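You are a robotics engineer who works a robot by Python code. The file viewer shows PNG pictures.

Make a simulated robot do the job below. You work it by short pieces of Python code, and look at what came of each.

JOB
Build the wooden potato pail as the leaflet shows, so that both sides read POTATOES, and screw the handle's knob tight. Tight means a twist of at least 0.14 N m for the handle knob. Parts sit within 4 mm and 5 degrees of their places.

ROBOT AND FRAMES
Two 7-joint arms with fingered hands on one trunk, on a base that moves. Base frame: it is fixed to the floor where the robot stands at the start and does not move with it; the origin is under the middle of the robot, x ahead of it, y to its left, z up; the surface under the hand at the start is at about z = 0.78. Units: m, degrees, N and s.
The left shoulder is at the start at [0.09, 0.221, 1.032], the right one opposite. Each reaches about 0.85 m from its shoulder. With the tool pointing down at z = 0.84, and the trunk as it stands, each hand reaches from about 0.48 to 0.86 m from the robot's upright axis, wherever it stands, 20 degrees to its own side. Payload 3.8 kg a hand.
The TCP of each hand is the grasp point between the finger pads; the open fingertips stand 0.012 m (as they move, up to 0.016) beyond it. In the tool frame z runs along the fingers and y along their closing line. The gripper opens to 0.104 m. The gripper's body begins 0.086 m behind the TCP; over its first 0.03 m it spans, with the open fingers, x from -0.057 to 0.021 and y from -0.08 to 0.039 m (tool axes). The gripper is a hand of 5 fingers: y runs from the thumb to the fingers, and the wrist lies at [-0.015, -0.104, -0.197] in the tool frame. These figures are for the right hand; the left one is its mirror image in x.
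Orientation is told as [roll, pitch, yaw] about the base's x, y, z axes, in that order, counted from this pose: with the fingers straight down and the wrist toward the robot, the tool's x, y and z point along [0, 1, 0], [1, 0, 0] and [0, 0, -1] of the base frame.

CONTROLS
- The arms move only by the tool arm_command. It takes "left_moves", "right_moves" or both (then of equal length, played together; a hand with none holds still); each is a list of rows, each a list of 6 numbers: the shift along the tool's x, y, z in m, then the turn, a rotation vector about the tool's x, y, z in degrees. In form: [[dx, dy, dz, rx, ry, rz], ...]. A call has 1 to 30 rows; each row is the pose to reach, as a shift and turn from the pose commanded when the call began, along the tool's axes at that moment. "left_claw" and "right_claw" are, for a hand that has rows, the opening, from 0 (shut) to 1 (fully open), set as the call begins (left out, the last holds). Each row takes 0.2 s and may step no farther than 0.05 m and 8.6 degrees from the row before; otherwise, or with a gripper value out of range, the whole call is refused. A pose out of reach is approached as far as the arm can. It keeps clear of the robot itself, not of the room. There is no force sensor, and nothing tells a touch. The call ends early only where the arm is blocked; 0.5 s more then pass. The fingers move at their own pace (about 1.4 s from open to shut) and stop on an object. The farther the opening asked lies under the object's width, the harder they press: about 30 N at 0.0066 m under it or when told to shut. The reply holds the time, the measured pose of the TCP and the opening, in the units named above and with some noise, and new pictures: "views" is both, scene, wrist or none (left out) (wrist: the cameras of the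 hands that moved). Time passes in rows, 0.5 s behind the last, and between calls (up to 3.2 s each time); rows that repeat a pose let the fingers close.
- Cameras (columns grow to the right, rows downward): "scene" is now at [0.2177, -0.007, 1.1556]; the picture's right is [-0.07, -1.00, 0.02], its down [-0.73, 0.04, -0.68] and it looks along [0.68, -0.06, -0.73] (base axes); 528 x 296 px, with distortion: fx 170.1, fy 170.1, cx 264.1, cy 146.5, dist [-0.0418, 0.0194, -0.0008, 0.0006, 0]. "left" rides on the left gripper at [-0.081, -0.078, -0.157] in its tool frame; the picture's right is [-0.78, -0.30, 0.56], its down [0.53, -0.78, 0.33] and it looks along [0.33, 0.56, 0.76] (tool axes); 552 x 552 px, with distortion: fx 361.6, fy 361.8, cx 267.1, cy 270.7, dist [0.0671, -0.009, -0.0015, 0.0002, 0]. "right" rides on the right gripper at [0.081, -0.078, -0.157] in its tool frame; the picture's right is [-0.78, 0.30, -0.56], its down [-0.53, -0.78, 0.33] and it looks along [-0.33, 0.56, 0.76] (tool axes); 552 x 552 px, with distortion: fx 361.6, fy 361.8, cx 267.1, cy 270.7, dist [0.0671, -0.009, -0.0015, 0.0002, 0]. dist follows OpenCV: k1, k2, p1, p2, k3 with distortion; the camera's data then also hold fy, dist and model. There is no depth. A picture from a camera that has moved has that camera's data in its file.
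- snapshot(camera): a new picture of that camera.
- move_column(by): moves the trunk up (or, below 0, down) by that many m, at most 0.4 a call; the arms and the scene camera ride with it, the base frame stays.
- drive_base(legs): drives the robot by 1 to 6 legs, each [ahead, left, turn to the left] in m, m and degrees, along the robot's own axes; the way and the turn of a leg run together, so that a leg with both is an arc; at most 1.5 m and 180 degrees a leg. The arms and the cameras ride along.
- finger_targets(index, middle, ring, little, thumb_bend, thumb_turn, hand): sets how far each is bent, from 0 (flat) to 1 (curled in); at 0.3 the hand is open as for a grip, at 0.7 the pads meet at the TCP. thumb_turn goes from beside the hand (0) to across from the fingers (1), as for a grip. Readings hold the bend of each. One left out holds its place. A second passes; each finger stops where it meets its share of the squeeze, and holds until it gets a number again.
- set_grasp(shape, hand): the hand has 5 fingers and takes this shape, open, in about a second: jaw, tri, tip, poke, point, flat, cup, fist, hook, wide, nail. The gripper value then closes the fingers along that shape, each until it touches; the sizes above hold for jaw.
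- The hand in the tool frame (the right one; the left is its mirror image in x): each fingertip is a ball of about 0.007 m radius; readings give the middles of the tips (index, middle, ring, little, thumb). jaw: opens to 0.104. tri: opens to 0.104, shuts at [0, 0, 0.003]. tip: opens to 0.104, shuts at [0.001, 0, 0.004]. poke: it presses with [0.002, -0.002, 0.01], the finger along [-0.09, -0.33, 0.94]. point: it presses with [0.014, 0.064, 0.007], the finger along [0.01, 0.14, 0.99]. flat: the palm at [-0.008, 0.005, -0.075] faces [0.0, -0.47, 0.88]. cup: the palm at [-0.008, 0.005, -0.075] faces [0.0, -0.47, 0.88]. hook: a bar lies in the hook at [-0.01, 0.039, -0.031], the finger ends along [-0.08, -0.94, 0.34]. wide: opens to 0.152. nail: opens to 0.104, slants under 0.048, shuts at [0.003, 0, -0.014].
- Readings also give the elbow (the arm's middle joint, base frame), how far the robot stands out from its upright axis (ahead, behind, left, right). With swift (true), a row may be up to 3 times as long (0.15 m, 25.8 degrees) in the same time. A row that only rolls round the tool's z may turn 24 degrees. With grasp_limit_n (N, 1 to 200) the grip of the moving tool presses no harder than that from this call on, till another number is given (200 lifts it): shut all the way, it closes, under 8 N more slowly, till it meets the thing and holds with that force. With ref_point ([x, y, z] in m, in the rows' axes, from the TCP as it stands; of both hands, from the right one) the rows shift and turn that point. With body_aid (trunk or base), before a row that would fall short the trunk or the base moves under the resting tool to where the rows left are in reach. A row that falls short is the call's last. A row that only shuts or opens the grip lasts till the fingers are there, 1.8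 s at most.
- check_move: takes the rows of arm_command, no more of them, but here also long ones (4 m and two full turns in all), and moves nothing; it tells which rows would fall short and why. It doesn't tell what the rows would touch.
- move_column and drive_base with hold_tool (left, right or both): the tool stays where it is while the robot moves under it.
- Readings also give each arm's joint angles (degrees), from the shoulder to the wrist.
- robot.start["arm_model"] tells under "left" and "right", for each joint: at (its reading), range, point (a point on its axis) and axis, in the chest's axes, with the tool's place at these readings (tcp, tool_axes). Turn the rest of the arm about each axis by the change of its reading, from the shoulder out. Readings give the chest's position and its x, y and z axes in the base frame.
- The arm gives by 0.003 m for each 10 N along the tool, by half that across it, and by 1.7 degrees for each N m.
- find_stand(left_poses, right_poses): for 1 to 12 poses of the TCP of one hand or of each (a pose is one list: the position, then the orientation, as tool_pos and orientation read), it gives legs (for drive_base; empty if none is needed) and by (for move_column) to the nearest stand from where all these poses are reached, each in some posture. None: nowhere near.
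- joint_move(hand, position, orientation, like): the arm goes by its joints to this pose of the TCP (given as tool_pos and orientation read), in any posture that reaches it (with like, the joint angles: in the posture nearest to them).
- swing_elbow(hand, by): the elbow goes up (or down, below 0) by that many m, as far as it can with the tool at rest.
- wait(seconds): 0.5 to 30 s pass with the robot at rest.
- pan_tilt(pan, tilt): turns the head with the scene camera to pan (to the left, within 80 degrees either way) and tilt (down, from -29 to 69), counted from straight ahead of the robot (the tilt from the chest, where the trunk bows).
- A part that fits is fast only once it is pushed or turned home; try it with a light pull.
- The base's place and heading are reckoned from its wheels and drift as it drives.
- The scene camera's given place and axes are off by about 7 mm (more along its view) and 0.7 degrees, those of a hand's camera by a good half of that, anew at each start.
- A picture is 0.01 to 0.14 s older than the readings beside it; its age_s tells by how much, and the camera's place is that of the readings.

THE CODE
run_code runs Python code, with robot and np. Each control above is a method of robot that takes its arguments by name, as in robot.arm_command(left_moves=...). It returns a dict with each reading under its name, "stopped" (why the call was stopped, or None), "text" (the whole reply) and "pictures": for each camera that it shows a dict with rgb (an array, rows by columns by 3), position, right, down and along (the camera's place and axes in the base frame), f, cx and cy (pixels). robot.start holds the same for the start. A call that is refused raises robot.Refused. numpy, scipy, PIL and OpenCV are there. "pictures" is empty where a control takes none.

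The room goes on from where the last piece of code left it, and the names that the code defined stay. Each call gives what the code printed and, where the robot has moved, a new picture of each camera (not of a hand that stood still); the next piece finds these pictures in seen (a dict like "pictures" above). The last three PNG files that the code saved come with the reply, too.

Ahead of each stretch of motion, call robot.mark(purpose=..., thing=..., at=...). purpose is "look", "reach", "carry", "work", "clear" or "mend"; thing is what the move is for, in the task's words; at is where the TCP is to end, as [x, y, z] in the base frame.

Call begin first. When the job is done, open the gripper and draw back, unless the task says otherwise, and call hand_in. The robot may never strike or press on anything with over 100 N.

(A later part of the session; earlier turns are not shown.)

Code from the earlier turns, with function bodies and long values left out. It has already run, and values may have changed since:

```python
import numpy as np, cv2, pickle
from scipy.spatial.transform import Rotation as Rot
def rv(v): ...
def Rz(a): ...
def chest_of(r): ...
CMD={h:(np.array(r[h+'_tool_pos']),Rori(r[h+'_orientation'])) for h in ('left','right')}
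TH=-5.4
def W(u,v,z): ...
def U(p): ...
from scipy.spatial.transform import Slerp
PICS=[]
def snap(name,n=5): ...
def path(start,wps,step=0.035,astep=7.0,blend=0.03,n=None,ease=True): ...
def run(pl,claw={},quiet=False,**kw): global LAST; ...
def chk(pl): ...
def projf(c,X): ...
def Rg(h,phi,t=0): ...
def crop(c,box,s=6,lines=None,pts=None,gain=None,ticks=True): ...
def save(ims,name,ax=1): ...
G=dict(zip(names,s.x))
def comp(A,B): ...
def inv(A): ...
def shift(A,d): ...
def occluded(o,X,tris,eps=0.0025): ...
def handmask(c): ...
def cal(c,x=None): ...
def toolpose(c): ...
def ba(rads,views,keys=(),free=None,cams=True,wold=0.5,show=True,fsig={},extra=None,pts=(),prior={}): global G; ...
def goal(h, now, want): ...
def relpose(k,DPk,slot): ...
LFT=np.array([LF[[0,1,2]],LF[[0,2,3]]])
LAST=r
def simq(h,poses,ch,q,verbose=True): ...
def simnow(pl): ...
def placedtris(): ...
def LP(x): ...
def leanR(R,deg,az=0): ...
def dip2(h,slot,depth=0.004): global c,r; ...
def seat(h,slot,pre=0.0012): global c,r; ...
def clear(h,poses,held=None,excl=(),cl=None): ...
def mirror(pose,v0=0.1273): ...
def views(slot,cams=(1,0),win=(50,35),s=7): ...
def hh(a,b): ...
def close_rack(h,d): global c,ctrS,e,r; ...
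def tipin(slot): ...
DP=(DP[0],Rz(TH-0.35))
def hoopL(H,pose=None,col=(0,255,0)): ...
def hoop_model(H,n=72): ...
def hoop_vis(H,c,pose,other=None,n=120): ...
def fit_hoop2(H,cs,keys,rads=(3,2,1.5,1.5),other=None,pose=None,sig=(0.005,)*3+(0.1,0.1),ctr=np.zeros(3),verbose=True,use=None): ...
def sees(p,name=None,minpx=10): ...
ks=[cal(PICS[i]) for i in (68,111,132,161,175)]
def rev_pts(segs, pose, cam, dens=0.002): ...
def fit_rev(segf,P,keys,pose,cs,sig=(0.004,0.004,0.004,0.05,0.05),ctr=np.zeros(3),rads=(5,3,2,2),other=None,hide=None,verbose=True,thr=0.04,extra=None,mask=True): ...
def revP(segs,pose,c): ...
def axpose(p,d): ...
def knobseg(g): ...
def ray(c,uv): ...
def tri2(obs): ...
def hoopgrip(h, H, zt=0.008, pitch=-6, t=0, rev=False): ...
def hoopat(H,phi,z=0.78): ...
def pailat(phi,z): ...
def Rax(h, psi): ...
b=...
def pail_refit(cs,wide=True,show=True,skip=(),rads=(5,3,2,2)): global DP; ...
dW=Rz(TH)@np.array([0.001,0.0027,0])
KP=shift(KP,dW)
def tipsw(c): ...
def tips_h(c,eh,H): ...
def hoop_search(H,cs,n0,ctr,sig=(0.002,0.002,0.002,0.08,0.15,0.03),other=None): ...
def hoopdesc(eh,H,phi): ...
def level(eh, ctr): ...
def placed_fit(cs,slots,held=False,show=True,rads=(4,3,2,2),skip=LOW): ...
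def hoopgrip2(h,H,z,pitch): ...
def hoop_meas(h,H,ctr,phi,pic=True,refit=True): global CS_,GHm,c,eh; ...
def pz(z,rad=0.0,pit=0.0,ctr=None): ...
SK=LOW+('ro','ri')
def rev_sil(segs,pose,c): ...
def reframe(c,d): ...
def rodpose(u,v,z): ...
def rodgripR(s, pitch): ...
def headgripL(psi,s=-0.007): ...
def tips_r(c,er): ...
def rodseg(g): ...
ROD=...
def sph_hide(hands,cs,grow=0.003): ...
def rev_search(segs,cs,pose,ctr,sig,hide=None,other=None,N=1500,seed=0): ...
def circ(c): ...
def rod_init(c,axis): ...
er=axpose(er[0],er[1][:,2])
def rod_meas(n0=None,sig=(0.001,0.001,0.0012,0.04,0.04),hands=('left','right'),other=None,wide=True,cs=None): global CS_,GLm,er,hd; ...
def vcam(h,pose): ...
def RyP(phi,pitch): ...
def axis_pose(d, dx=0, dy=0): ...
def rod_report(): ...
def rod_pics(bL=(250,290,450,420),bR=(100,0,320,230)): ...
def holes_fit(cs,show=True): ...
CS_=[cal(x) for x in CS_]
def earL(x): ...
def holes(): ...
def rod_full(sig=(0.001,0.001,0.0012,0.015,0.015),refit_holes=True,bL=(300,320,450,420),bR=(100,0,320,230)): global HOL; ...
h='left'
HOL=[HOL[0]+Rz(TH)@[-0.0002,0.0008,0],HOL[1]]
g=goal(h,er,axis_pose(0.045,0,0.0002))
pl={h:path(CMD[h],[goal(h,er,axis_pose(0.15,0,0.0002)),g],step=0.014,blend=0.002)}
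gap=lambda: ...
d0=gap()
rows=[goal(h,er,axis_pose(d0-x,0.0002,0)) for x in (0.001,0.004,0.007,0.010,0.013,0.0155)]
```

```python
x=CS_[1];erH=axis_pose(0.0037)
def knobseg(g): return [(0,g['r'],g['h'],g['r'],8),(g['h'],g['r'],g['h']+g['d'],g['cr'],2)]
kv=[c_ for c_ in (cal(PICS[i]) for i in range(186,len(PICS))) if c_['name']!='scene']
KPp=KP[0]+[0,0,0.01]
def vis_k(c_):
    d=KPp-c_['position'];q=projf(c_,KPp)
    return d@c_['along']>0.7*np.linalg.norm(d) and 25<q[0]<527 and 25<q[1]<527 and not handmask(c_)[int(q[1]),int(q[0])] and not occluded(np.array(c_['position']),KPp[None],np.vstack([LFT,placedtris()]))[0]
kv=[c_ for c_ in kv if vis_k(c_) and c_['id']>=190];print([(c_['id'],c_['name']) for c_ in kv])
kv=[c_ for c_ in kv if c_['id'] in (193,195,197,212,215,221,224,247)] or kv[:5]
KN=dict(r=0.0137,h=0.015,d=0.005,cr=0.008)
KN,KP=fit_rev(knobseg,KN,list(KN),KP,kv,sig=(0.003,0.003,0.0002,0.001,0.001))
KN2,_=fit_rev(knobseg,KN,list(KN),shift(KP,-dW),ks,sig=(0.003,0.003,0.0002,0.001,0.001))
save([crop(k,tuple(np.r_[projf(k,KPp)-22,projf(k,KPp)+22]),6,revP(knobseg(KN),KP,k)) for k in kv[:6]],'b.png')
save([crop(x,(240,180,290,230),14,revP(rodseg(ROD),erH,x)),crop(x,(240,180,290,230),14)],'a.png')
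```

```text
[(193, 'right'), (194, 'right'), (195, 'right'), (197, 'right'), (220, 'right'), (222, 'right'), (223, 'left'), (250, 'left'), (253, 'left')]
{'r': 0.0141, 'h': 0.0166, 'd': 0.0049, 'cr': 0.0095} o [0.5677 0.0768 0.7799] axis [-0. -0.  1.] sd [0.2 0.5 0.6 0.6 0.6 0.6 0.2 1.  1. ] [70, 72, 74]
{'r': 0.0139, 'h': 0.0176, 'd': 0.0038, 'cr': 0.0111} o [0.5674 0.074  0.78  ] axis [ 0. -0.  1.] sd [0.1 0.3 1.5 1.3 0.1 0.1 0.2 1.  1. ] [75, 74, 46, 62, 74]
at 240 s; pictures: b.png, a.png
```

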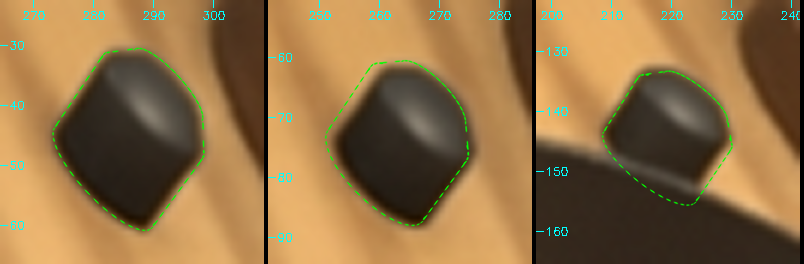

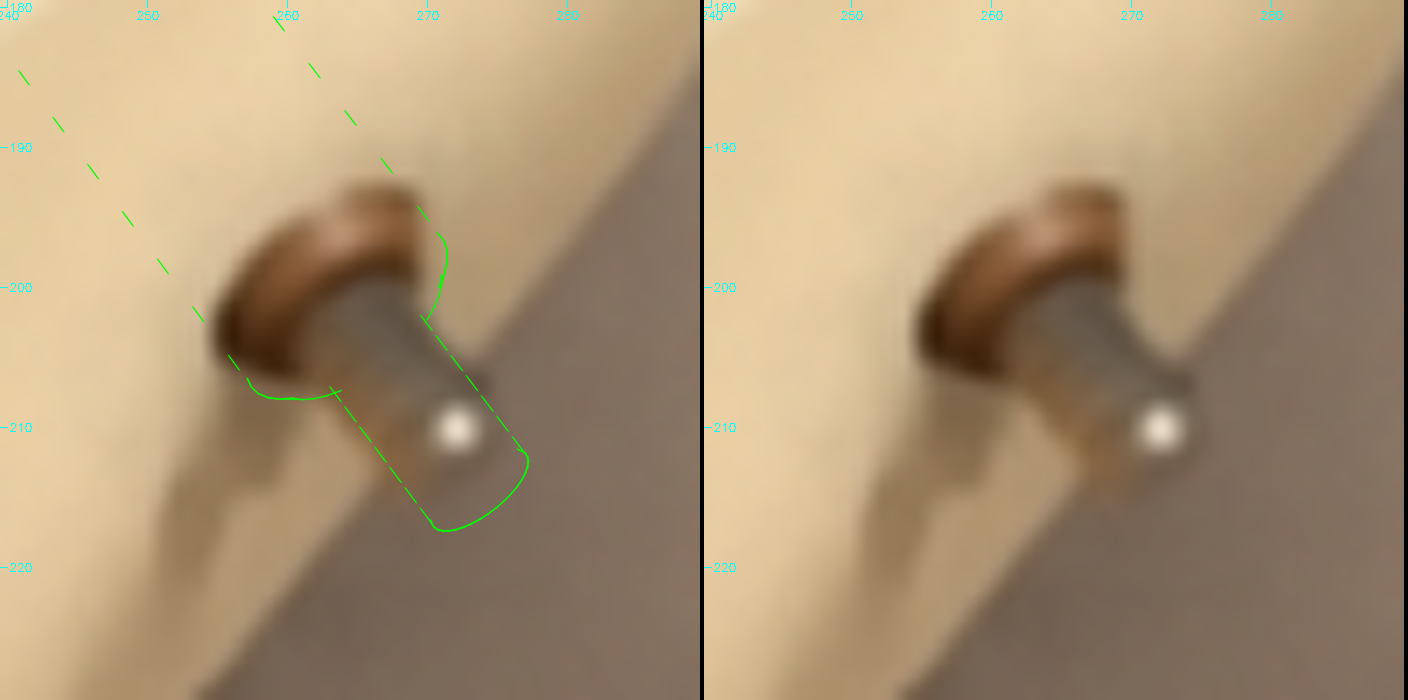

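```python
KN=dict(r=0.014,h=0.017,d=0.0045,cr=0.0098);h='right';chN=chest_of(LAST)
HOL0=[HOL[0]+Rz(TH)@[0,0.005,0.0003],HOL[1]];AX=(HOL0[0]-HOL0[1])/np.linalg.norm(HOL0[0]-HOL0[1]);print(U(AX))
def Rscrew(h,psi): # Rax turned onto the true axis
    return rv(np.cross(Rz(TH)@[0,1,0],AX))@Rax(h,psi)
def knobhand(face,psi): # right TCP pose for the knob's face 'face' metres outside the right ear's outer face
    R=Rscrew('right',psi);return HOL0[1]-AX*(G['T']/2+face+0.0095)-R@[0,0.0,0.0037],R
for yw in (80,95):
    pk=(KP[0]+[0,0,0.0132],Rg(h,yw))
    w=[(W(0.60,0.0,0.91),RyP(yw-12,-8)),shift(pk,[0,0,0.04]),pk]
    p1=path(CMD[h],w,blend=0.02);q1=simq(h,p1,chN,np.array(LAST['right_joint angles']));clear(h,p1)
    for ps in (-55,-30):
        pre=knobhand(0.038,ps);sl=Slerp([0,1],Rot.from_matrix([pk[1],pre[1]]))
        w2=[shift(pk,[0,0,0.03]),(W(0.59,0.02,0.89),sl(0.15).as_matrix()),(W(0.68,-0.03,0.975),sl(0.7).as_matrix()),pre]
        p2=path(pk,w2,blend=0.02);q2=simq(h,p2,chN,q1);clear(h,p2)
        p3=[knobhand(0.012,a) for a in np.arange(ps,95,10)];q3=simq(h,p3,chN,q2);clear(h,p3)
        q4=simq(h,[knobhand(0.005,a) for a in np.arange(90,-61,-10)],chN,q3)
pl0=CMD['left'];qL=np.array(LAST['left_joint angles'])
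def rollL(d): return CMD['left'][0],rv(AX*np.radians(d))@CMD['left'][1]
for rng_ in (np.arange(0,41,10),np.arange(0,-61,-10),np.arange(0,-91,-10),np.arange(0,-121,-10)):
    simq('left',[rollL(d) for d in rng_],chN,qL)
```

```text
[ 0.0031  1.     -0.0007]
right 11 err 0.0002 q [95, 45, -107, 98, 108, -39, -40] elbow [ 0.36 -0.26  1.1 ] arm clr (0.052, 8) hand clr (0.01, 6) margin (37, 4, 0)
 hand mm [90, 84, 79, 70, 64, 50, 38, 31, 30, 29, 28] wall 0.171
right 17 err 0.0001 q [66, 20, -35, 25, 164, -80, -70] elbow [ 0.38 -0.16  1.  ] arm clr (0.052, 0) hand clr (0.024, 1) margin (0, 5, 9)
 hand mm [29, 30, 36, 45, 48, 51, 55, 59, 61, 64, 66, 67, 59, 52, 46, 43, 40] wall 0.064
right 15 err 0.0002 q [101, 34, -103, 47, 153, -73, 87] elbow [ 0.4  -0.22  1.13] arm clr (0.072, 0) hand clr (0.195, 2) margin (0, 5, 0)
 hand mm [14, 14, 15, 15, 15, 15, 15, 15, 15, 14, 14, 14, 15, 15, 15] wall 0.027
right 16 err 0.0002 q [69, 14, -33, 18, 162, -84, -76] elbow [ 0.4  -0.13  1.01] arm clr (0.047, 15) hand clr (0.191, 13) margin (1, 5, 10)
right 18 err 0.0 q [55, 34, -39, 56, 164, -53, -44] elbow [ 0.33 -0.22  0.97] arm clr (0.052, 0) hand clr (0.024, 1) margin (0, 5, 9)
 hand mm [29, 29, 34, 44, 48, 51, 54, 57, 59, 61, 65, 68, 65, 57, 51, 45, 42, 40] wall 0.07
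right 13 err 0.0002 q [101, 31, -104, 41, 154, -78, 90] elbow [ 0.4  -0.2   1.13] arm clr (0.136, 0) hand clr (0.196, 0) margin (0, 5, 0)
 hand mm [15, 15, 15, 15, 15, 15, 15, 14, 14, 14, 15, 15, 15] wall 0.02
right 16 err 0.0002 q [69, 14, -34, 18, 162, -84, -76] elbow [ 0.4  -0.13  1.01] arm clr (0.047, 15) hand clr (0.191, 13) margin (0, 5, 12)
right 13 err 0.0 q [92, 41, -103, 90, 118, -49, -61] elbow [ 0.37 -0.25  1.09] arm clr (0.065, 11) hand clr (0.034, 9) margin (37, 5, 5)
 hand mm [91, 87, 82, 79, 73, 63, 54, 44, 35, 32, 34, 33, 32] wall 0.169
right 17 err 0.0002 q [66, 20, -35, 25, 164, -80, -70] elbow [ 0.38 -0.16  1.  ] arm clr (0.065, 0) hand clr (0.043, 1) margin (0, 5, 8)
 hand mm [33, 32, 34, 41, 42, 44, 48, 55, 61, 63, 66, 66, 58, 51, 46, 43, 40] wall 0.064
right 15 err 0.0002 q [101, 34, -103, 47, 153, -73, 87] elbow [ 0.4  -0.22  1.13] arm clr (0.072, 0) hand clr (0.195, 2) margin (0, 5, 0)
 hand mm [14, 14, 15, 15, 15, 15, 15, 15, 15, 14, 14, 14, 15, 15, 15] wall 0.027
right 16 err 0.0002 q [69, 14, -33, 18, 162, -84, -76] elbow [ 0.4  -0.13  1.01] arm clr (0.047, 15) hand clr (0.191, 13) margin (1, 5, 10)
right 18 err 0.0001 q [55, 34, -39, 56, 164, -53, -44] elbow [ 0.33 -0.22  0.97] arm clr (0.065, 0) hand clr (0.043, 1) margin (0, 5, 9)
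 hand mm [33, 30, 32, 40, 41, 43, 48, 54, 58, 60, 63, 67, 64, 57, 50, 45, 42, 40] wall 0.07
right 13 err 0.0002 q [101, 31, -104, 41, 154, -78, 90] elbow [ 0.4  -0.2   1.13] arm clr (0.136, 0) hand clr (0.196, 0) margin (0, 5, 0)
 hand mm [15, 15, 15, 15, 15, 15, 15, 14, 14, 14, 15, 15, 15] wall 0.02
right 16 err 0.0002 q [69, 14, -34, 18, 162, -84, -76] elbow [ 0.4  -0.13  1.01] arm clr (0.047, 15) hand clr (0.191, 13) margin (0, 5, 12)
left 5 err 0.0002 q [94, 23, -84, 33, 139, -84, 98] elbow [0.41 0.45 1.11] arm clr (0.012, 4) hand clr (0.184, 0) margin (25, 5, 4)
left 7 err 0.0002 q [56, 33, -42, 68, 142, -37, -4] elbow [0.33 0.51 0.97] arm clr (0.03, 6) hand clr (0.159, 3) margin (22, 5, 6)
left 10 err 0.0002 q [55, 19, -26, 50, 145, -57, -44] elbow [0.35 0.45 0.95] arm clr (-0.017, 9) hand clr (0.159, 3) margin (19, 5, 9)
left 13 err 0.0126 q [69, 9, -21, 17, 147, -86, -79] elbow [0.41 0.39 1.04] arm clr (-0.045, 11) hand clr (0.159, 3) margin (15, 4, 12)
at 240 s; pictures: none, as the robot has not moved
```

```python
pk=(KP[0]+[0,0,0.0126],Rg(h,105))
w=[(W(0.60,0.0,0.92),RyP(85,-8)),shift(pk,[0,0,0.045]),pk]
pl={h:path(CMD[h],w,blend=0.02)};simnow(pl);clear(h,pl[h]);chk(pl)
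robot.mark(purpose='reach',thing='handle knob',at=[float(x) for x in pk[0]])
r=run(pl,claw={h:0.42})
c=snap(h)
KNn,ek=fit_rev(knobseg,KN,[],KP,[c],rads=(8,5,3,2),sig=(0.003,0.003,0.0004,0.001,0.001))
print((((tipsw(c)-ek[0])@Rz(TH+105))*1e3).round(1).tolist(),(toolpose(c)[1].T@(ek[0]-toolpose(c)[0])*1e3).round(1))
save([crop(c,(200,260,340,420),5,revP(knobseg(KN),ek,c))],'a.png')
```

```text
right 13 err 0.0 q [91, 38, -101, 85, 121, -56, -73] elbow [ 0.38 -0.24  1.09] arm clr (0.069, 11) hand clr (0.044, 9) margin (36, 5, 5)
 hand mm [91, 87, 82, 79, 72, 64, 54, 42, 35, 35, 38, 37, 36] wall 0.169
every row is in reach
left uvz [0.7465 0.2272 0.9932] err mm [-1.1  1.8  0.6] deg [ 0.   0.1 -0.1] open 0.0188 q [ 85.  41. -77.  66. 132. -50.  74.] elb [0.37 0.53 1.08]
right uvz [0.5674 0.0784 0.7936] err mm [-0.3  1.7  1.1] deg [ 0.   0.3 -0.1] open 0.0442 q [  91.   38. -101.   85.  122.  -57.  -72.] elb [ 0.38 -0.23  1.09]
{} o [0.5671 0.0758 0.78  ] axis [-0. -0.  1.] sd [0.2 0.2 0.3 1.  1. ] [74]
[[30.5, 8.2, 9.1], [30.9, -10.1, 9.5], [-28.7, -0.7, 9.7]] [ 0.7 -1.6 12.6]
at 243 s; pictures: scene, right, a.png
```

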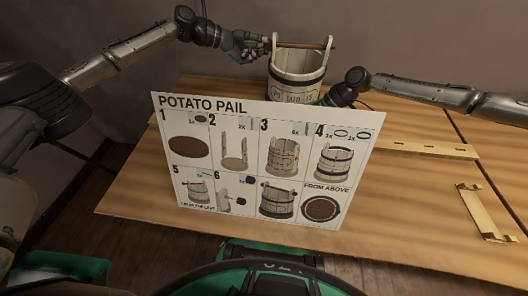

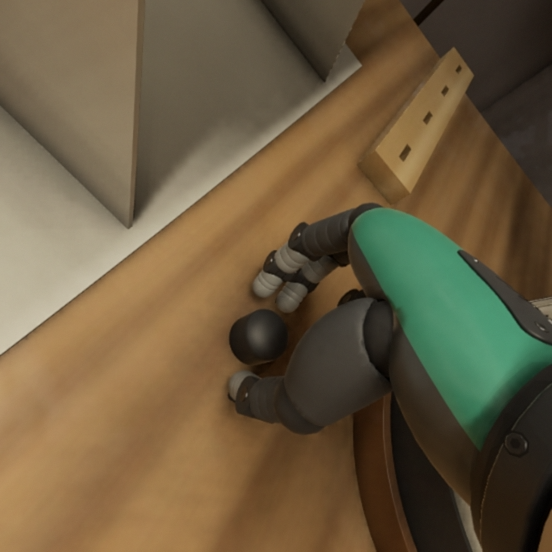

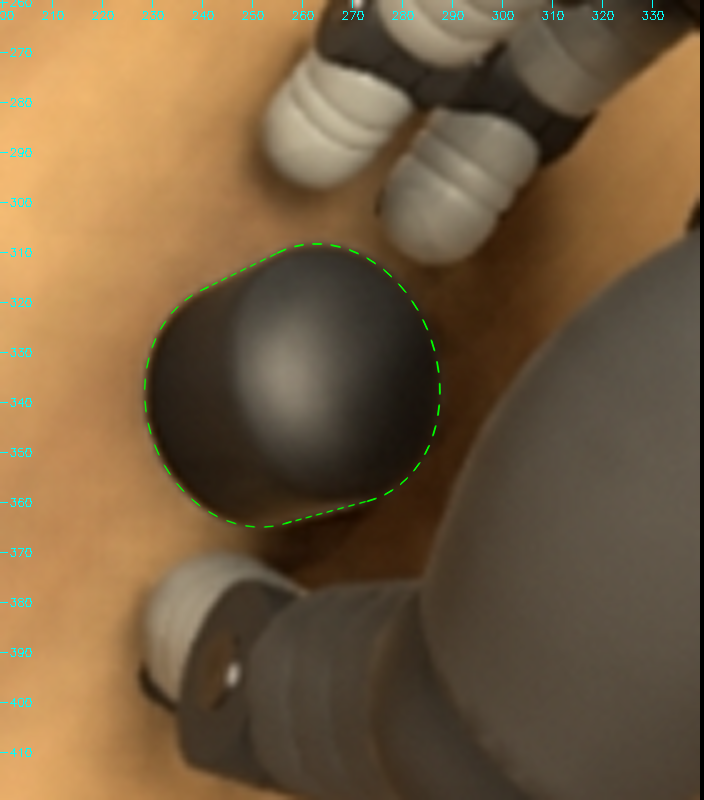

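```python
g=(CMD[h][0]+CMD[h][1]@[0.0007,-0.0013,0],CMD[h][1])
r=run({h:[g]*4},claw={h:0},grasp_limit_n=15)
c=snap(h);_,ek=fit_rev(knobseg,KN,[],ek,[c],rads=(5,3,2),sig=(0.002,0.002,0.0004,0.005,0.005))
def ktool(c,ek): p,R=toolpose(c);return 'knob face in tool mm '+str((R.T@(ek[0]-p)*1e3).round(1))+' tilt '+str(np.degrees(R.T@-ek[1][:,2])[:2].round(1))
print(ktool(c,ek),r['right_fingertips']);GK=comp(inv(ek),toolpose(c));im0=crop(c,(200,260,340,420),5,revP(knobseg(KN),ek,c))
if 0.015<r['right_opening']<0.03:
    pk=CMD[h];pre=knobhand(0.037,-40);sl=Slerp([0,1],Rot.from_matrix([pk[1],pre[1]]))
    l0=[shift(pk,[0,0,0.006])]
    w2=[shift(pk,[0,0,0.035]),(W(0.59,0.02,0.89),sl(0.15).as_matrix()),(W(0.68,-0.03,0.975),sl(0.7).as_matrix()),pre]
    pl={h:l0+path(l0[-1],w2,blend=0.02)};simnow(pl);clear(h,pl[h]);chk(pl)
    robot.mark(purpose='carry',thing='handle knob',at=[float(x) for x in pre[0]])
    r=run(pl)
    CS_=[snap(n,6) for n in ('left','right','scene')];c=CS_[1];n0=comp(toolpose(c),inv(GK))
    save([im0,crop(c,(100,260,340,420),5,revP(knobseg(KN),n0,c)+earL(c)+revP(rodseg(ROD),axis_pose(0.0055),c))],'a.png')
```

```text
left uvz [0.7463 0.2271 0.9933] err mm [-1.3  1.7  0.7] deg [ 0.   0.1 -0.1] open 0.0188 q [ 85.  41. -77.  66. 132. -50.  74.] elb [0.37 0.53 1.08]
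right uvz [0.5681 0.0772 0.7934] err mm [0.7 1.9 0.9] deg [ 0.   0.3 -0.1] open 0.022 q [  91.   38. -101.   85.  122.  -57.  -72.] elb [ 0.38 -0.24  1.09]
{} o [0.5676 0.076  0.7798] axis [-0.0003 -0.0002  1.    ] sd [0.2 0.3 0.4 5.  4.9] [62]
knob face in tool mm [-0.2 -0.7 12.7] tilt [-0.2 -0.1] [[0.0083, 0.0183, 0.0036], [-0.009, 0.0167, 0.005], [-0.0252, -0.0077, -0.0565], [-0.0371, -0.0087, -0.0622], [0.0, -0.0214, 0.0029]]
right 19 err 0.0001 q [57, 29, -36, 47, 164, -62, -54] elbow [ 0.35 -0.2   0.97] arm clr (0.07, 0) hand clr (0.058, 2) margin (0, 5, 10)
 hand mm [37, 38, 35, 34, 39, 38, 39, 43, 49, 57, 61, 63, 66, 63, 56, 49, 44, 41, 39] wall 0.067
every row is in reach
left uvz [0.7469 0.2268 0.9937] err mm [-0.8  1.4  1.1] deg [ 0.   0.1 -0.1] open 0.0188 q [ 85.  41. -77.  66. 132. -50.  74.] elb [0.37 0.53 1.08]
right uvz [ 0.7441 -0.0056  0.9947] err mm [-0.4  0.9  0.5] deg [-0.  -0.1 -0.1] open 0.0209 q [ 54.  24. -22.  47. 149. -64. -49.] elb [ 0.35 -0.19  0.95]
at 249 s; pictures: scene, right, a.png
```

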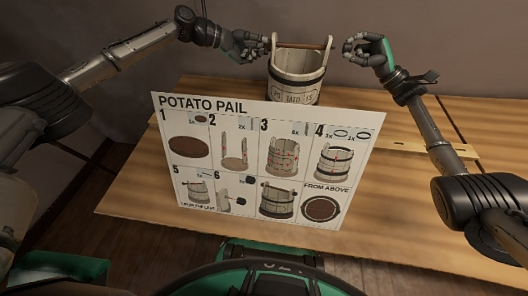

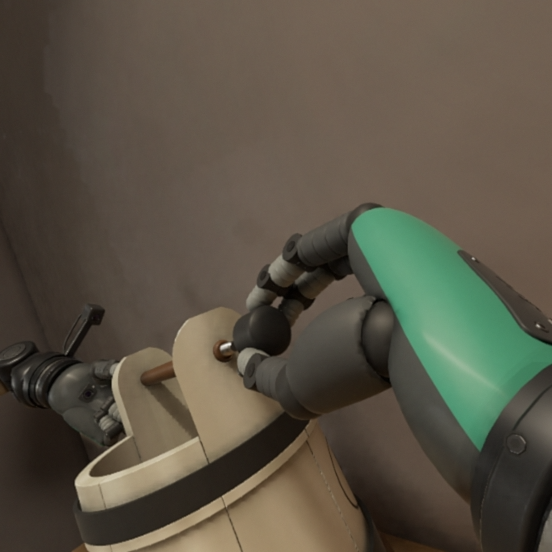

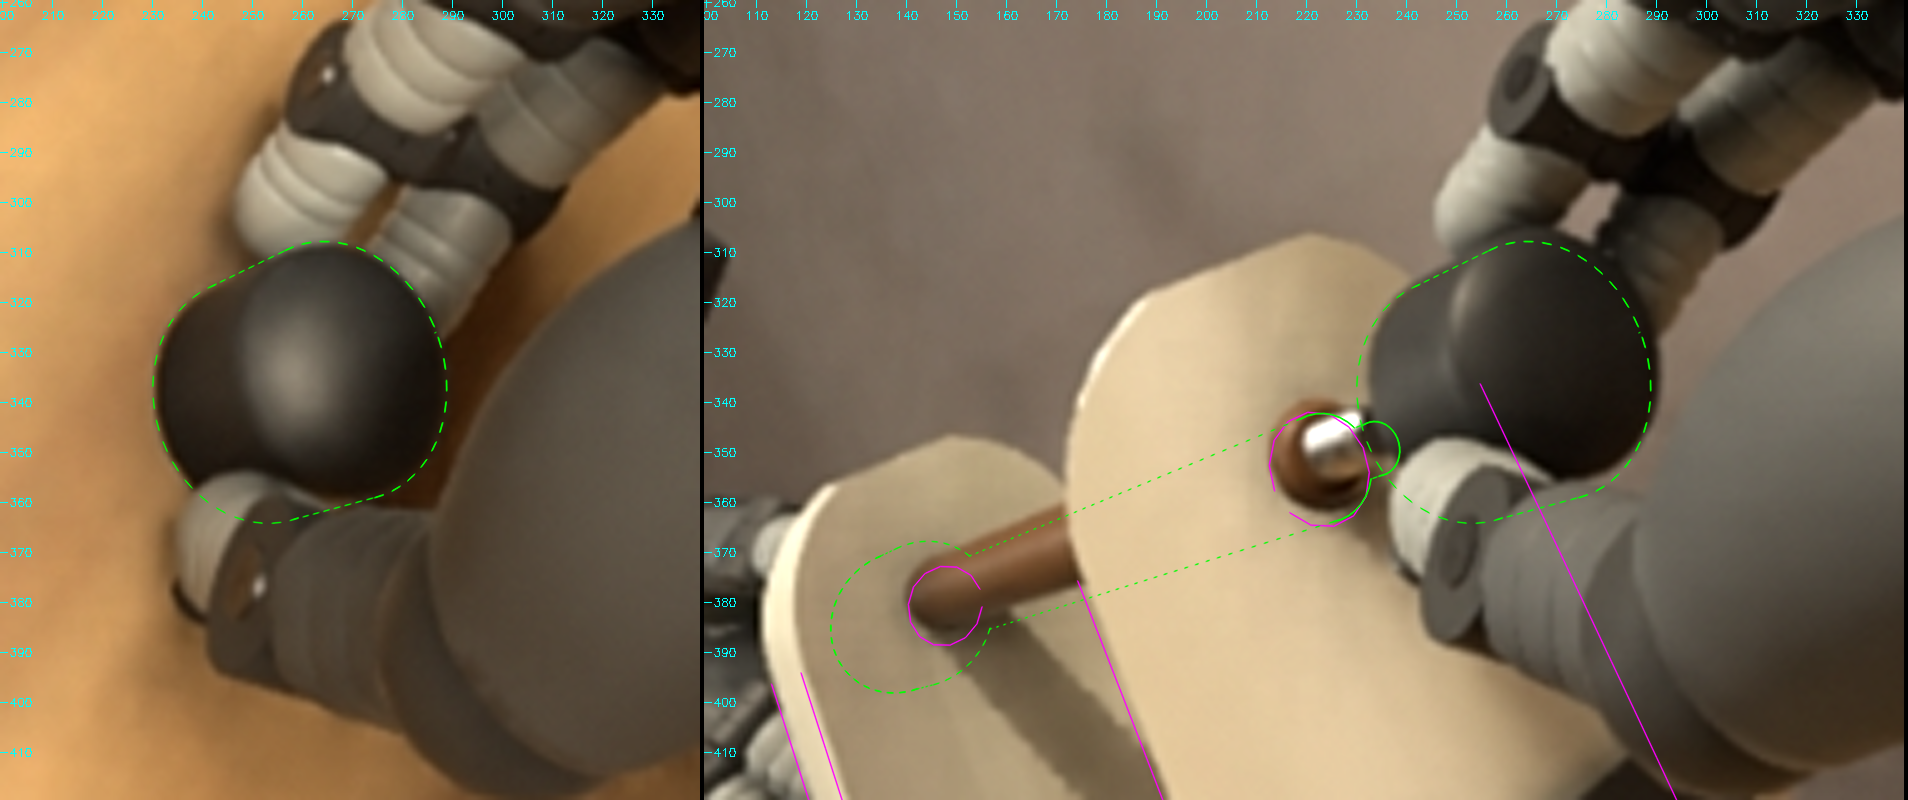

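```python
import inspect
print(SK, GK, KN, ROD)
cs=[snap(n,6) for n in ('left','right','scene')]
save([crop(cs[0],(0,0,552,552),1.5),crop(cs[1],(0,0,552,552),1.5)],'a.png')
```

```text
('ob', 'ib', 'b-', 'b+', 'ro', 'ri') (array([-0.0002,  0.0006,  0.0127]), array([[-0.9861, -0.1659, -0.0044],
       [-0.1659,  0.9861,  0.0008],
       [ 0.0043,  0.0015, -1.    ]])) {'r': 0.014, 'h': 0.017, 'd': 0.0045, 'cr': 0.0098} {'hl': np.float64(0.014353654587457623), 'hr': np.float64(0.013924511335564379), 'r': np.float64(0.006922203108953271), 'L': np.float64(0.17474321871764473), 'tr': 0.0033, 'tl': np.float64(0.012688417217070622), 'cl': np.float64(0.005624007471574837), 'cr': np.float64(0.008822011227870746)}
at 249 s; pictures: a.png
```

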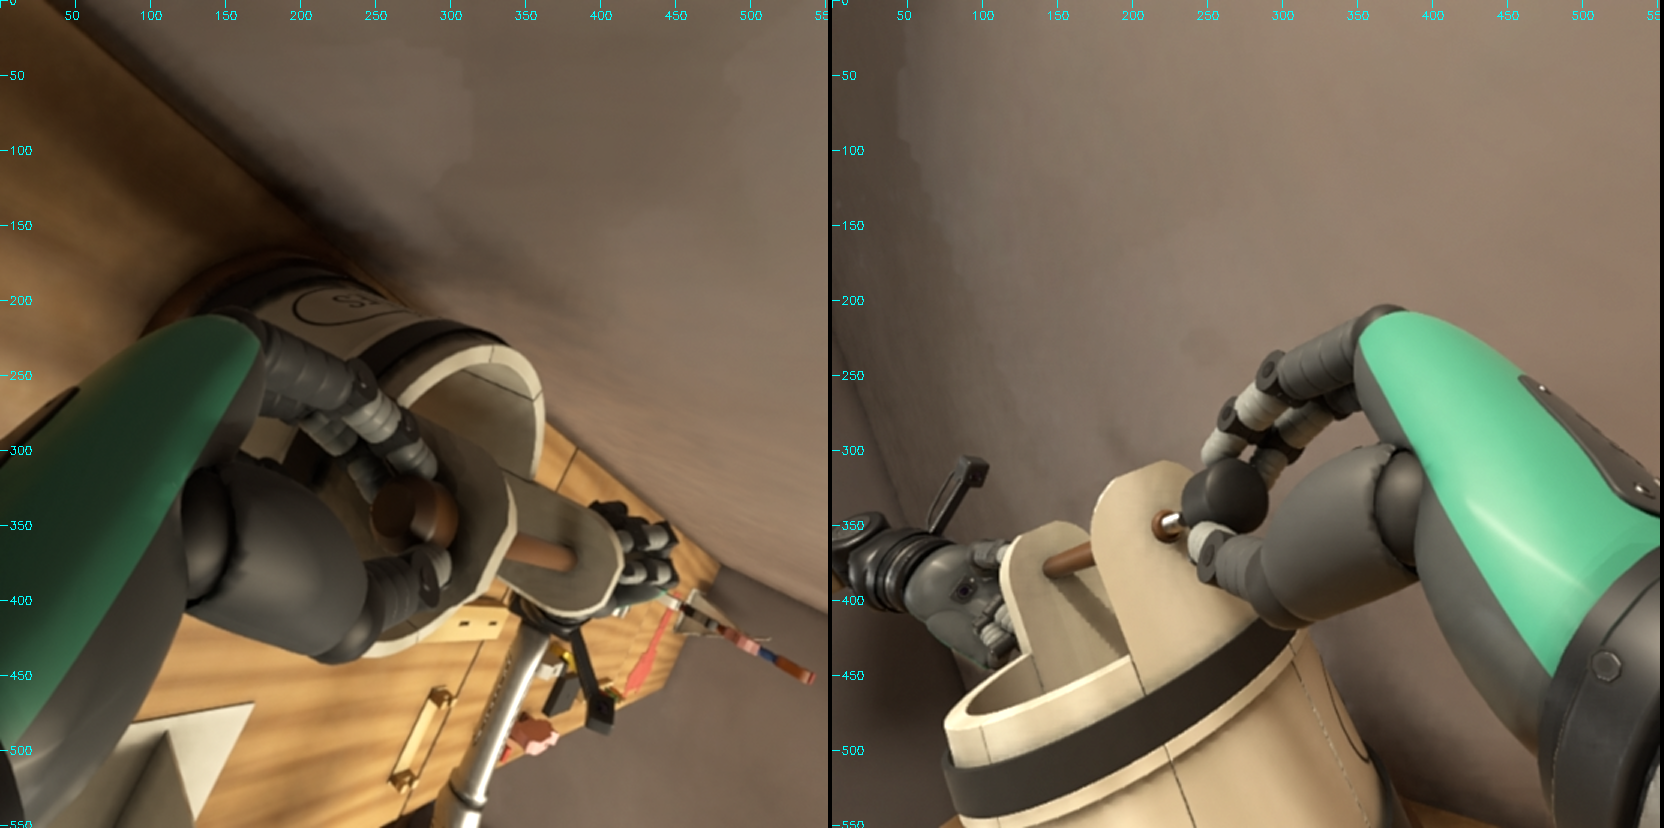

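```python
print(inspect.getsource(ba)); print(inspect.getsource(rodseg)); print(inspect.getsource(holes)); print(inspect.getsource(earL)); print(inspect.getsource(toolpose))
D_before=DP
pail_refit(cs,wide=False,skip=SK,rads=(4,3,2,2));cs=[cal(x) for x in cs]
print(U(DP[0]))
HOLn=holes_fit(cs);cs=[cal(x) for x in cs]
print([x['raw'].get('pp') for x in cs])
```

```text
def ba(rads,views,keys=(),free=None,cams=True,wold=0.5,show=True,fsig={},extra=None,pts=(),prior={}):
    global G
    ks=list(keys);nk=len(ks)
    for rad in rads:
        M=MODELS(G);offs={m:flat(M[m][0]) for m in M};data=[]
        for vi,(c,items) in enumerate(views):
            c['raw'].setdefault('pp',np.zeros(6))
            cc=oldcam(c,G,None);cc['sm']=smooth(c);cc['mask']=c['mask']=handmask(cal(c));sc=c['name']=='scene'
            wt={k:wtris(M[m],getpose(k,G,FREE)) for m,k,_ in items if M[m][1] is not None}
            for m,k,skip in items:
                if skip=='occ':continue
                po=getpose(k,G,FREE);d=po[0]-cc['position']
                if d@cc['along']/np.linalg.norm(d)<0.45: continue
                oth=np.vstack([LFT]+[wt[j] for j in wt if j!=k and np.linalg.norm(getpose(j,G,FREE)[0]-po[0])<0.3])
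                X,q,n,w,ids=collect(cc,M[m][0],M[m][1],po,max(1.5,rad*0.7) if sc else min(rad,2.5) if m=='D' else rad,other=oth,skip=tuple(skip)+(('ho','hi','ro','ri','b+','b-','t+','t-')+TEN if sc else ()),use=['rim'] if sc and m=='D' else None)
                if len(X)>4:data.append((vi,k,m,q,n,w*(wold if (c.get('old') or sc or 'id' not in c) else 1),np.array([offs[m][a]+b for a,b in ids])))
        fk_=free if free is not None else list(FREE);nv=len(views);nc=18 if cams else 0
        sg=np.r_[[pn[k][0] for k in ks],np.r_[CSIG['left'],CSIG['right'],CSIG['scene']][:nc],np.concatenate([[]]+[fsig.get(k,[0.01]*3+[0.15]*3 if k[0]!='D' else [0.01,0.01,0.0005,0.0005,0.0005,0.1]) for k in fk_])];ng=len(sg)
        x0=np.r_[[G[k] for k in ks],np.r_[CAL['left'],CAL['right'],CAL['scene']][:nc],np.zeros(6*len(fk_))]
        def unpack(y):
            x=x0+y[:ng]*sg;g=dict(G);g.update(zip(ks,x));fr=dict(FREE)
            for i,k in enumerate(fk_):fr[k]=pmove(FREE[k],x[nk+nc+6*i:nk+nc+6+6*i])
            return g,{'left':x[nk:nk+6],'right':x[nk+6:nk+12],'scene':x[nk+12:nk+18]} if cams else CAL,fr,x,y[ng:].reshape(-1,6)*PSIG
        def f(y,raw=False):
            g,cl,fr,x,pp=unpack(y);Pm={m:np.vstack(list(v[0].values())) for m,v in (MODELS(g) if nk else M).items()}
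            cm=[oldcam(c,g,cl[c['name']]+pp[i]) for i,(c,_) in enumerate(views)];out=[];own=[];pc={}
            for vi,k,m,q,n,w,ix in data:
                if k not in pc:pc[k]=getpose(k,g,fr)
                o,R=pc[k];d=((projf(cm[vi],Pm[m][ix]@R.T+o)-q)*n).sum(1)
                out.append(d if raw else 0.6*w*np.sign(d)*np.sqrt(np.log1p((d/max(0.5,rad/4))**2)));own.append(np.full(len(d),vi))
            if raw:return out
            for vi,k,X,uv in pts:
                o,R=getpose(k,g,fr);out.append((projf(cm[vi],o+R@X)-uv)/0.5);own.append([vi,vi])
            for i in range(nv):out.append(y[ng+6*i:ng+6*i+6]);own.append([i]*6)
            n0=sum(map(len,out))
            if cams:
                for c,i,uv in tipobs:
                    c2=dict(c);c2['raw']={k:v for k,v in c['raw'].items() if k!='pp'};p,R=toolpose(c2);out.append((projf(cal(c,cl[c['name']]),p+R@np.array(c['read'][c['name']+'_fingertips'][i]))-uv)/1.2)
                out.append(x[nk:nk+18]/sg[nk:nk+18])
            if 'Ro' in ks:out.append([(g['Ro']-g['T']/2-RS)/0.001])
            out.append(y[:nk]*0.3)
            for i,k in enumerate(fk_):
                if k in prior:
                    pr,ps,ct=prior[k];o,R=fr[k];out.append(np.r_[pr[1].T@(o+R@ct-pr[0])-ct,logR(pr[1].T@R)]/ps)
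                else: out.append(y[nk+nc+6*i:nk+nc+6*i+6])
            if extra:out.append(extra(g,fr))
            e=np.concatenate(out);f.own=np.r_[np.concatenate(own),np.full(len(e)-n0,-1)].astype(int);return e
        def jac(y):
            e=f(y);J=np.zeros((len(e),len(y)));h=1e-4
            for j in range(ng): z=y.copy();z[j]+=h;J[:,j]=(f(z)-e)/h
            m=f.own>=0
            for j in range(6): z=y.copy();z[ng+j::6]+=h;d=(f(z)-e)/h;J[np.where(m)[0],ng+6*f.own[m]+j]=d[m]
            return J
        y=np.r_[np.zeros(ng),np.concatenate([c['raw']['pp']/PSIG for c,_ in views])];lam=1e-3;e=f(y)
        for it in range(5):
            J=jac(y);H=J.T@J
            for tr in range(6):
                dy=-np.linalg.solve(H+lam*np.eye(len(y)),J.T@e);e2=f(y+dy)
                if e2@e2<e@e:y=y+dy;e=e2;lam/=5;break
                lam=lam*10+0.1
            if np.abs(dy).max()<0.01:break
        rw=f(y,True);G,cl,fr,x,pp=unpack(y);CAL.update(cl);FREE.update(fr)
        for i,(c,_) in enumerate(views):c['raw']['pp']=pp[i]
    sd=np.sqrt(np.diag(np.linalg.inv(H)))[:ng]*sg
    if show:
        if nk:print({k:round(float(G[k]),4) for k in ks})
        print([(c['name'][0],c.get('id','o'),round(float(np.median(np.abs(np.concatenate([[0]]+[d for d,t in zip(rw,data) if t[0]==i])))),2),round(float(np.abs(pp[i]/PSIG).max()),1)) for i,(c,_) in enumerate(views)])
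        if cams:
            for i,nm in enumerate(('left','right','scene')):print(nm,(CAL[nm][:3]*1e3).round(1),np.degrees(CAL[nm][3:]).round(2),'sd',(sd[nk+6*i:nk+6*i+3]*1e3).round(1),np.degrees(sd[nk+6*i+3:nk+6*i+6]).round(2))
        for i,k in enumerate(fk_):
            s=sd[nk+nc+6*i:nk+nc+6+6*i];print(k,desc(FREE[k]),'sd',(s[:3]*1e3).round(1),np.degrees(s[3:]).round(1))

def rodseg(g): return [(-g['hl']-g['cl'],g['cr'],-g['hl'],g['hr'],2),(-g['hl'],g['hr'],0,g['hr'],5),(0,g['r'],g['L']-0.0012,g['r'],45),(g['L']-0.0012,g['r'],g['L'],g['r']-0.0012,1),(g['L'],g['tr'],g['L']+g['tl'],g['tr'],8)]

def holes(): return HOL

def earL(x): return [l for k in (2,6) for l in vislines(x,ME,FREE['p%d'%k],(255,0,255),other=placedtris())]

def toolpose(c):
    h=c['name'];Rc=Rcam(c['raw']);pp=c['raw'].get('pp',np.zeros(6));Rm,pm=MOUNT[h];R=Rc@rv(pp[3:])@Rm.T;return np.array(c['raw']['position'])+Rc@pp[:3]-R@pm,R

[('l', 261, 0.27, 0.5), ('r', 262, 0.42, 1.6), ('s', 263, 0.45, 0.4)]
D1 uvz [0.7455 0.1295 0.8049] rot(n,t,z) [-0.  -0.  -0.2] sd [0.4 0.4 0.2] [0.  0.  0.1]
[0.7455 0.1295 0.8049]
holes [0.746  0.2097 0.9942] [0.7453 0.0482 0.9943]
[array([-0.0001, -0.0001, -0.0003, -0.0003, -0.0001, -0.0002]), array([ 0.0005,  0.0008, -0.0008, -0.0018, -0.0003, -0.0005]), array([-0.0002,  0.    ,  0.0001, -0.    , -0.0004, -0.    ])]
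at 249 s; pictures: none, as the robot has not moved
```

```python
cR=cs[1]
n0=comp(toolpose(cR),inv(GK)); print('GK pred',U(n0[0]).round(4),U(n0[1][:,2]).round(3), ktool(cR,n0))
hd=sph_hide(('left','right'),cs,0.0)
_,ek=fit_rev(knobseg,KN,[],n0,[cR],sig=(0.0015,0.0015,0.0015,0.05,0.05),ctr=np.array([0,0,0.01]),rads=(4,3,2,2),mask=False)
print(ktool(cR,ek))
def revlines(x,seg,po,col,other=None):
    X,T,ok=rev_sil(seg,po,x)
    if other is not None: ok&=~occluded(np.array(x['position']),X,other,0.001)
    return [(np.array([p-0.0005*t,p+0.0005*t]),col) for p,t in zip(X[ok],T[ok])]
HOL=HOLn
rodp=axis_pose(0.0)
oth=placedtris()
save([crop(cR,(200,280,310,390),7),crop(cR,(200,280,310,390),7,revlines(cR,knobseg(KN),ek,(0,255,0))+revlines(cR,knobseg(KN),n0,(255,0,0))+revlines(cR,rodseg(ROD),rodp,(0,255,255),oth)+earL(cR))],'a.png')
```

```text
GK pred [0.7443 0.0062 0.9949] [-0.008 -1.     0.006] knob face in tool mm [-0.2 -0.7 12.7] tilt [-0.2 -0.1]
{} o [0.7461 0.0056 0.9956] axis [-0.0238 -0.9993  0.0279] sd [ 0.3  0.5  0.7 36.4 26.4] [69]
knob face in tool mm [-0.8  1.1 12.1] tilt [-1.8 -0.2]
at 249 s; pictures: a.png
```

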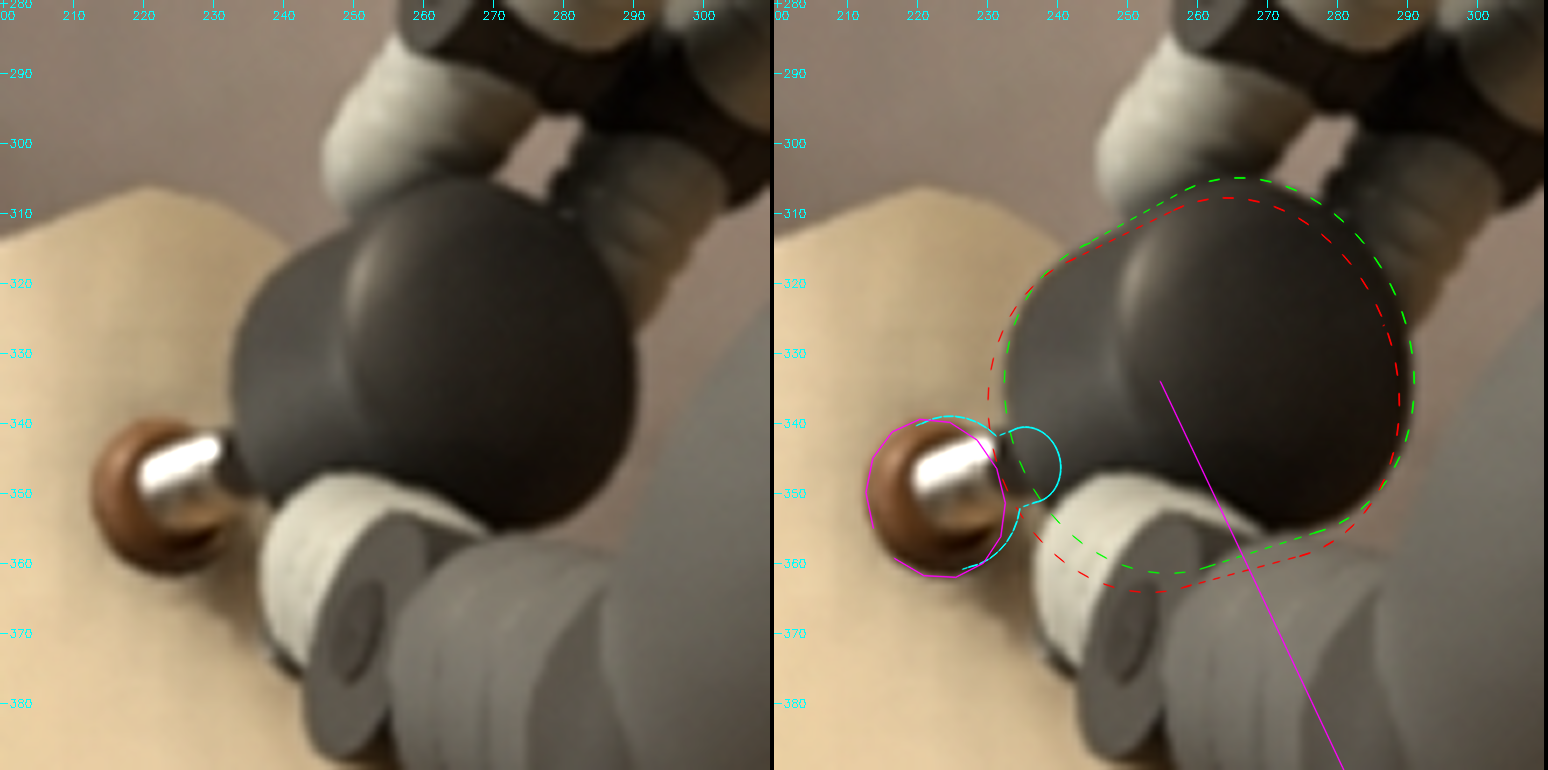

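```python
print(np.array(LAST['right_fingertips'])*1e3)
print([ (c['id'],np.round(np.array(c['read']['right_fingertips'])[[0,1,4]]*1e3,1).tolist(),c['read']['right_opening']) for c in PICS[-22:] if c['name']=='right'])
cS=cs[2];q=projf(cS,ek[0])[0];print(q)
b=(q[0]-45,q[1]-25,q[0]+35,q[1]+25)
save([crop(cS,b,10),crop(cS,b,10,revlines(cS,knobseg(KN),ek,(0,255,0))+revlines(cS,rodseg(ROD),rodp,(0,255,255),oth)+earL(cS))],'a.png')
for k in (6,2): print(relpose('p%d'%k,DP,k))
```

```text
[[  9.3  16.7   3.6]
 [ -9.8  15.2   3.6]
 [-24.6  -5.3 -65. ]
 [-36.8  -6.8 -71.4]
 [  0.5 -16.5   2.4]]
[(242, [[9.2, 24.7, 4.3], [-9.5, 25.7, 2.4], [-0.6, -27.0, 2.7]], 0.0384), (245, [[9.2, 24.7, 4.3], [-9.5, 25.7, 2.4], [-0.6, -27.0, 2.7]], 0.0384), (248, [[9.2, 24.7, 4.3], [-9.5, 25.7, 2.4], [-0.6, -27.0, 2.7]], 0.0384), (251, [[9.2, 24.7, 4.3], [-9.5, 25.7, 2.4], [-0.6, -27.0, 2.7]], 0.0384), (254, [[9.2, 24.7, 4.3], [-9.5, 25.7, 2.4], [-0.6, -27.0, 2.7]], 0.0384), (256, [[8.9, 29.0, 3.6], [-9.4, 29.3, 3.1], [0.0, -30.2, 2.8]], 0.0442), (257, [[8.3, 18.3, 3.6], [-9.0, 16.7, 5.0], [0.0, -21.4, 2.9]], 0.022), (259, [[9.3, 16.7, 3.6], [-9.8, 15.2, 3.6], [0.5, -16.5, 2.4]], 0.0209), (262, [[9.3, 16.7, 3.6], [-9.8, 15.2, 3.6], [0.5, -16.5, 2.4]], 0.0209)]
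343.1370641473919
Traceback (most recent call last):
  File "code168", line 4, in <module>
    b=(q[0]-45,q[1]-25,q[0]+35,q[1]+25)
       ~^^^
IndexError: invalid index to scalar variable.
at 249 s; pictures: none, as the robot has not moved
```

```python
q=projf(cS,ek[0]);print(q)
b=(q[0]-45,q[1]-25,q[0]+35,q[1]+25)
save([crop(cS,b,10),crop(cS,b,10,revlines(cS,knobseg(KN),ek,(0,255,0))+revlines(cS,rodseg(ROD),rodp,(0,255,255),oth)+earL(cS))],'a.png')
for k in (6,2): print(relpose('p%d'%k,DP,k))
```

```text
[343.1371  47.659 ]
p6 tip in slot frame mm [  0.    0.2 -12.1] shoulder [0.1 0.2 0.1] rot [0.  0.4 0.5]
None
p2 tip in slot frame mm [ -0.2  -0.3 -12.2] shoulder [-0.2 -0.3 -0. ] rot [-0.1  0.1 -0.1]
None
at 249 s; pictures: a.png
```

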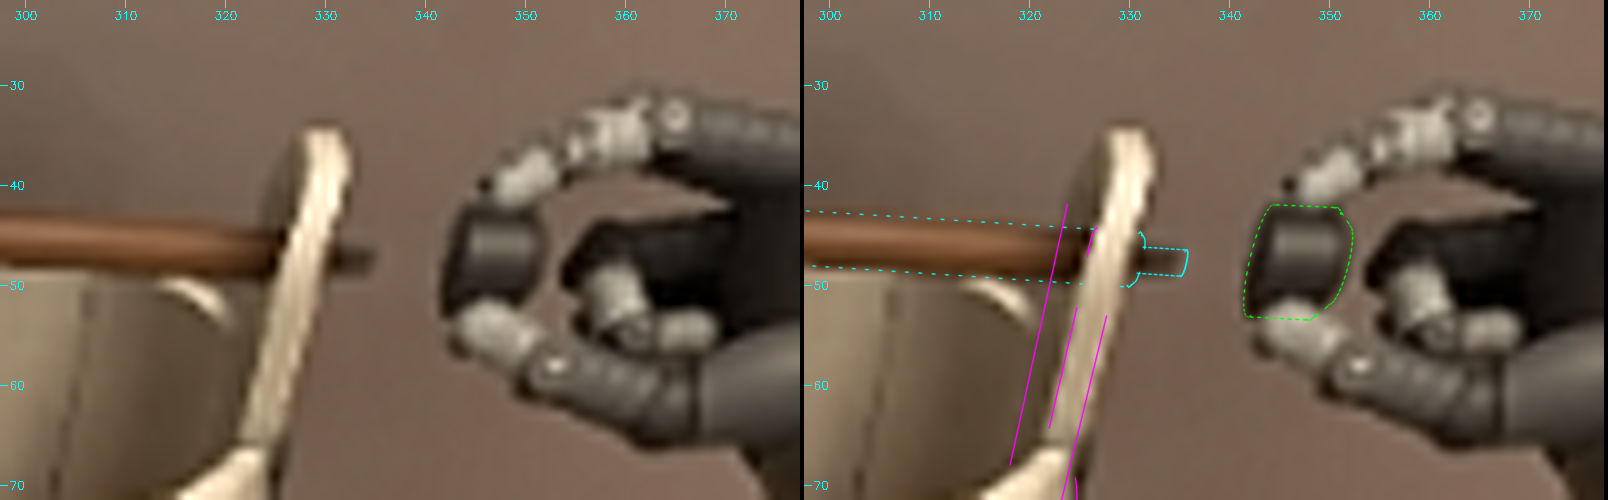

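```python
GK=comp(inv(ek),toolpose(cR))
STUD=np.array([0.7454,0.029,0.9944])
d=W(*STUD)-AX*0.003-ek[0]
print(U(d)*1e3, U(AX))
g=(CMD['right'][0]+d,CMD['right'][1])
robot.mark(purpose='carry',thing='handle knob',at=[float(x) for x in g[0]])
r=run({'right':path(CMD['right'],[g],step=0.006)})
def knob_meas(show=True,box=(200,280,310,390)):
    global cs,ek,cR,GK
    cs=[snap(n,6) for n in ('left','right','scene')]
    pail_refit(cs,wide=False,skip=SK,rads=(4,3,2,2));cs=[cal(x) for x in cs];cR=cs[1]
    n0=comp(toolpose(cR),inv(GK))
    _,ek=fit_rev(knobseg,KN,[],n0,[cR],sig=(0.0015,0.0015,0.0015,0.03,0.03),ctr=np.array([0,0,0.01]),rads=(4,3,2,2),mask=False)
    print(ktool(cR,ek))
    if show:
        rp=axpose(W(*STUD)+AX*(ROD['L']+ROD['tl']),-AX);oth=placedtris();cS=cs[2];q=projf(cS,ek[0]);b=(q[0]-35,q[1]-25,q[0]+35,q[1]+25)
        save([crop(cR,box,5),crop(cR,box,5,revlines(cR,knobseg(KN),ek,(0,255,0))+revlines(cR,rodseg(ROD),rp,(0,255,255),oth)+earL(cR)),crop(cS,b,8)],'a.png')
knob_meas()
```

```text
[-0.7334 20.4491 -1.2296] [ 0.0031  1.     -0.0007]
left uvz [0.7468 0.2266 0.9935] err mm [-0.8  1.2  0.9] deg [ 0.   0.1 -0.1] open 0.0188 q [ 85.  41. -77.  66. 132. -50.  74.] elb [0.37 0.53 1.08]
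right uvz [0.7448 0.0136 0.9943] err mm [ 1.1 -0.4  1.3] deg [-0.1 -0.1 -0.3] open 0.0209 q [ 52.  18. -14.  49. 139. -64. -46.] elb [ 0.34 -0.16  0.94]
[('l', 264, 0.29, 0.5), ('r', 265, 0.37, 1.4), ('s', 266, 0.4, 0.2)]
D1 uvz [0.7459 0.129  0.8048] rot(n,t,z) [-0.  -0.  -0.2] sd [0.4 0.4 0.2] [0.  0.  0.1]
{} o [0.7464 0.0255 0.994 ] axis [-0.0271 -0.9992  0.0292] sd [ 0.3  0.5  0.7 25.  20. ] [69]
knob face in tool mm [-0.9  1.3 12.3] tilt [-2.  -0.1]
at 250 s; pictures: scene, right, a.png
```

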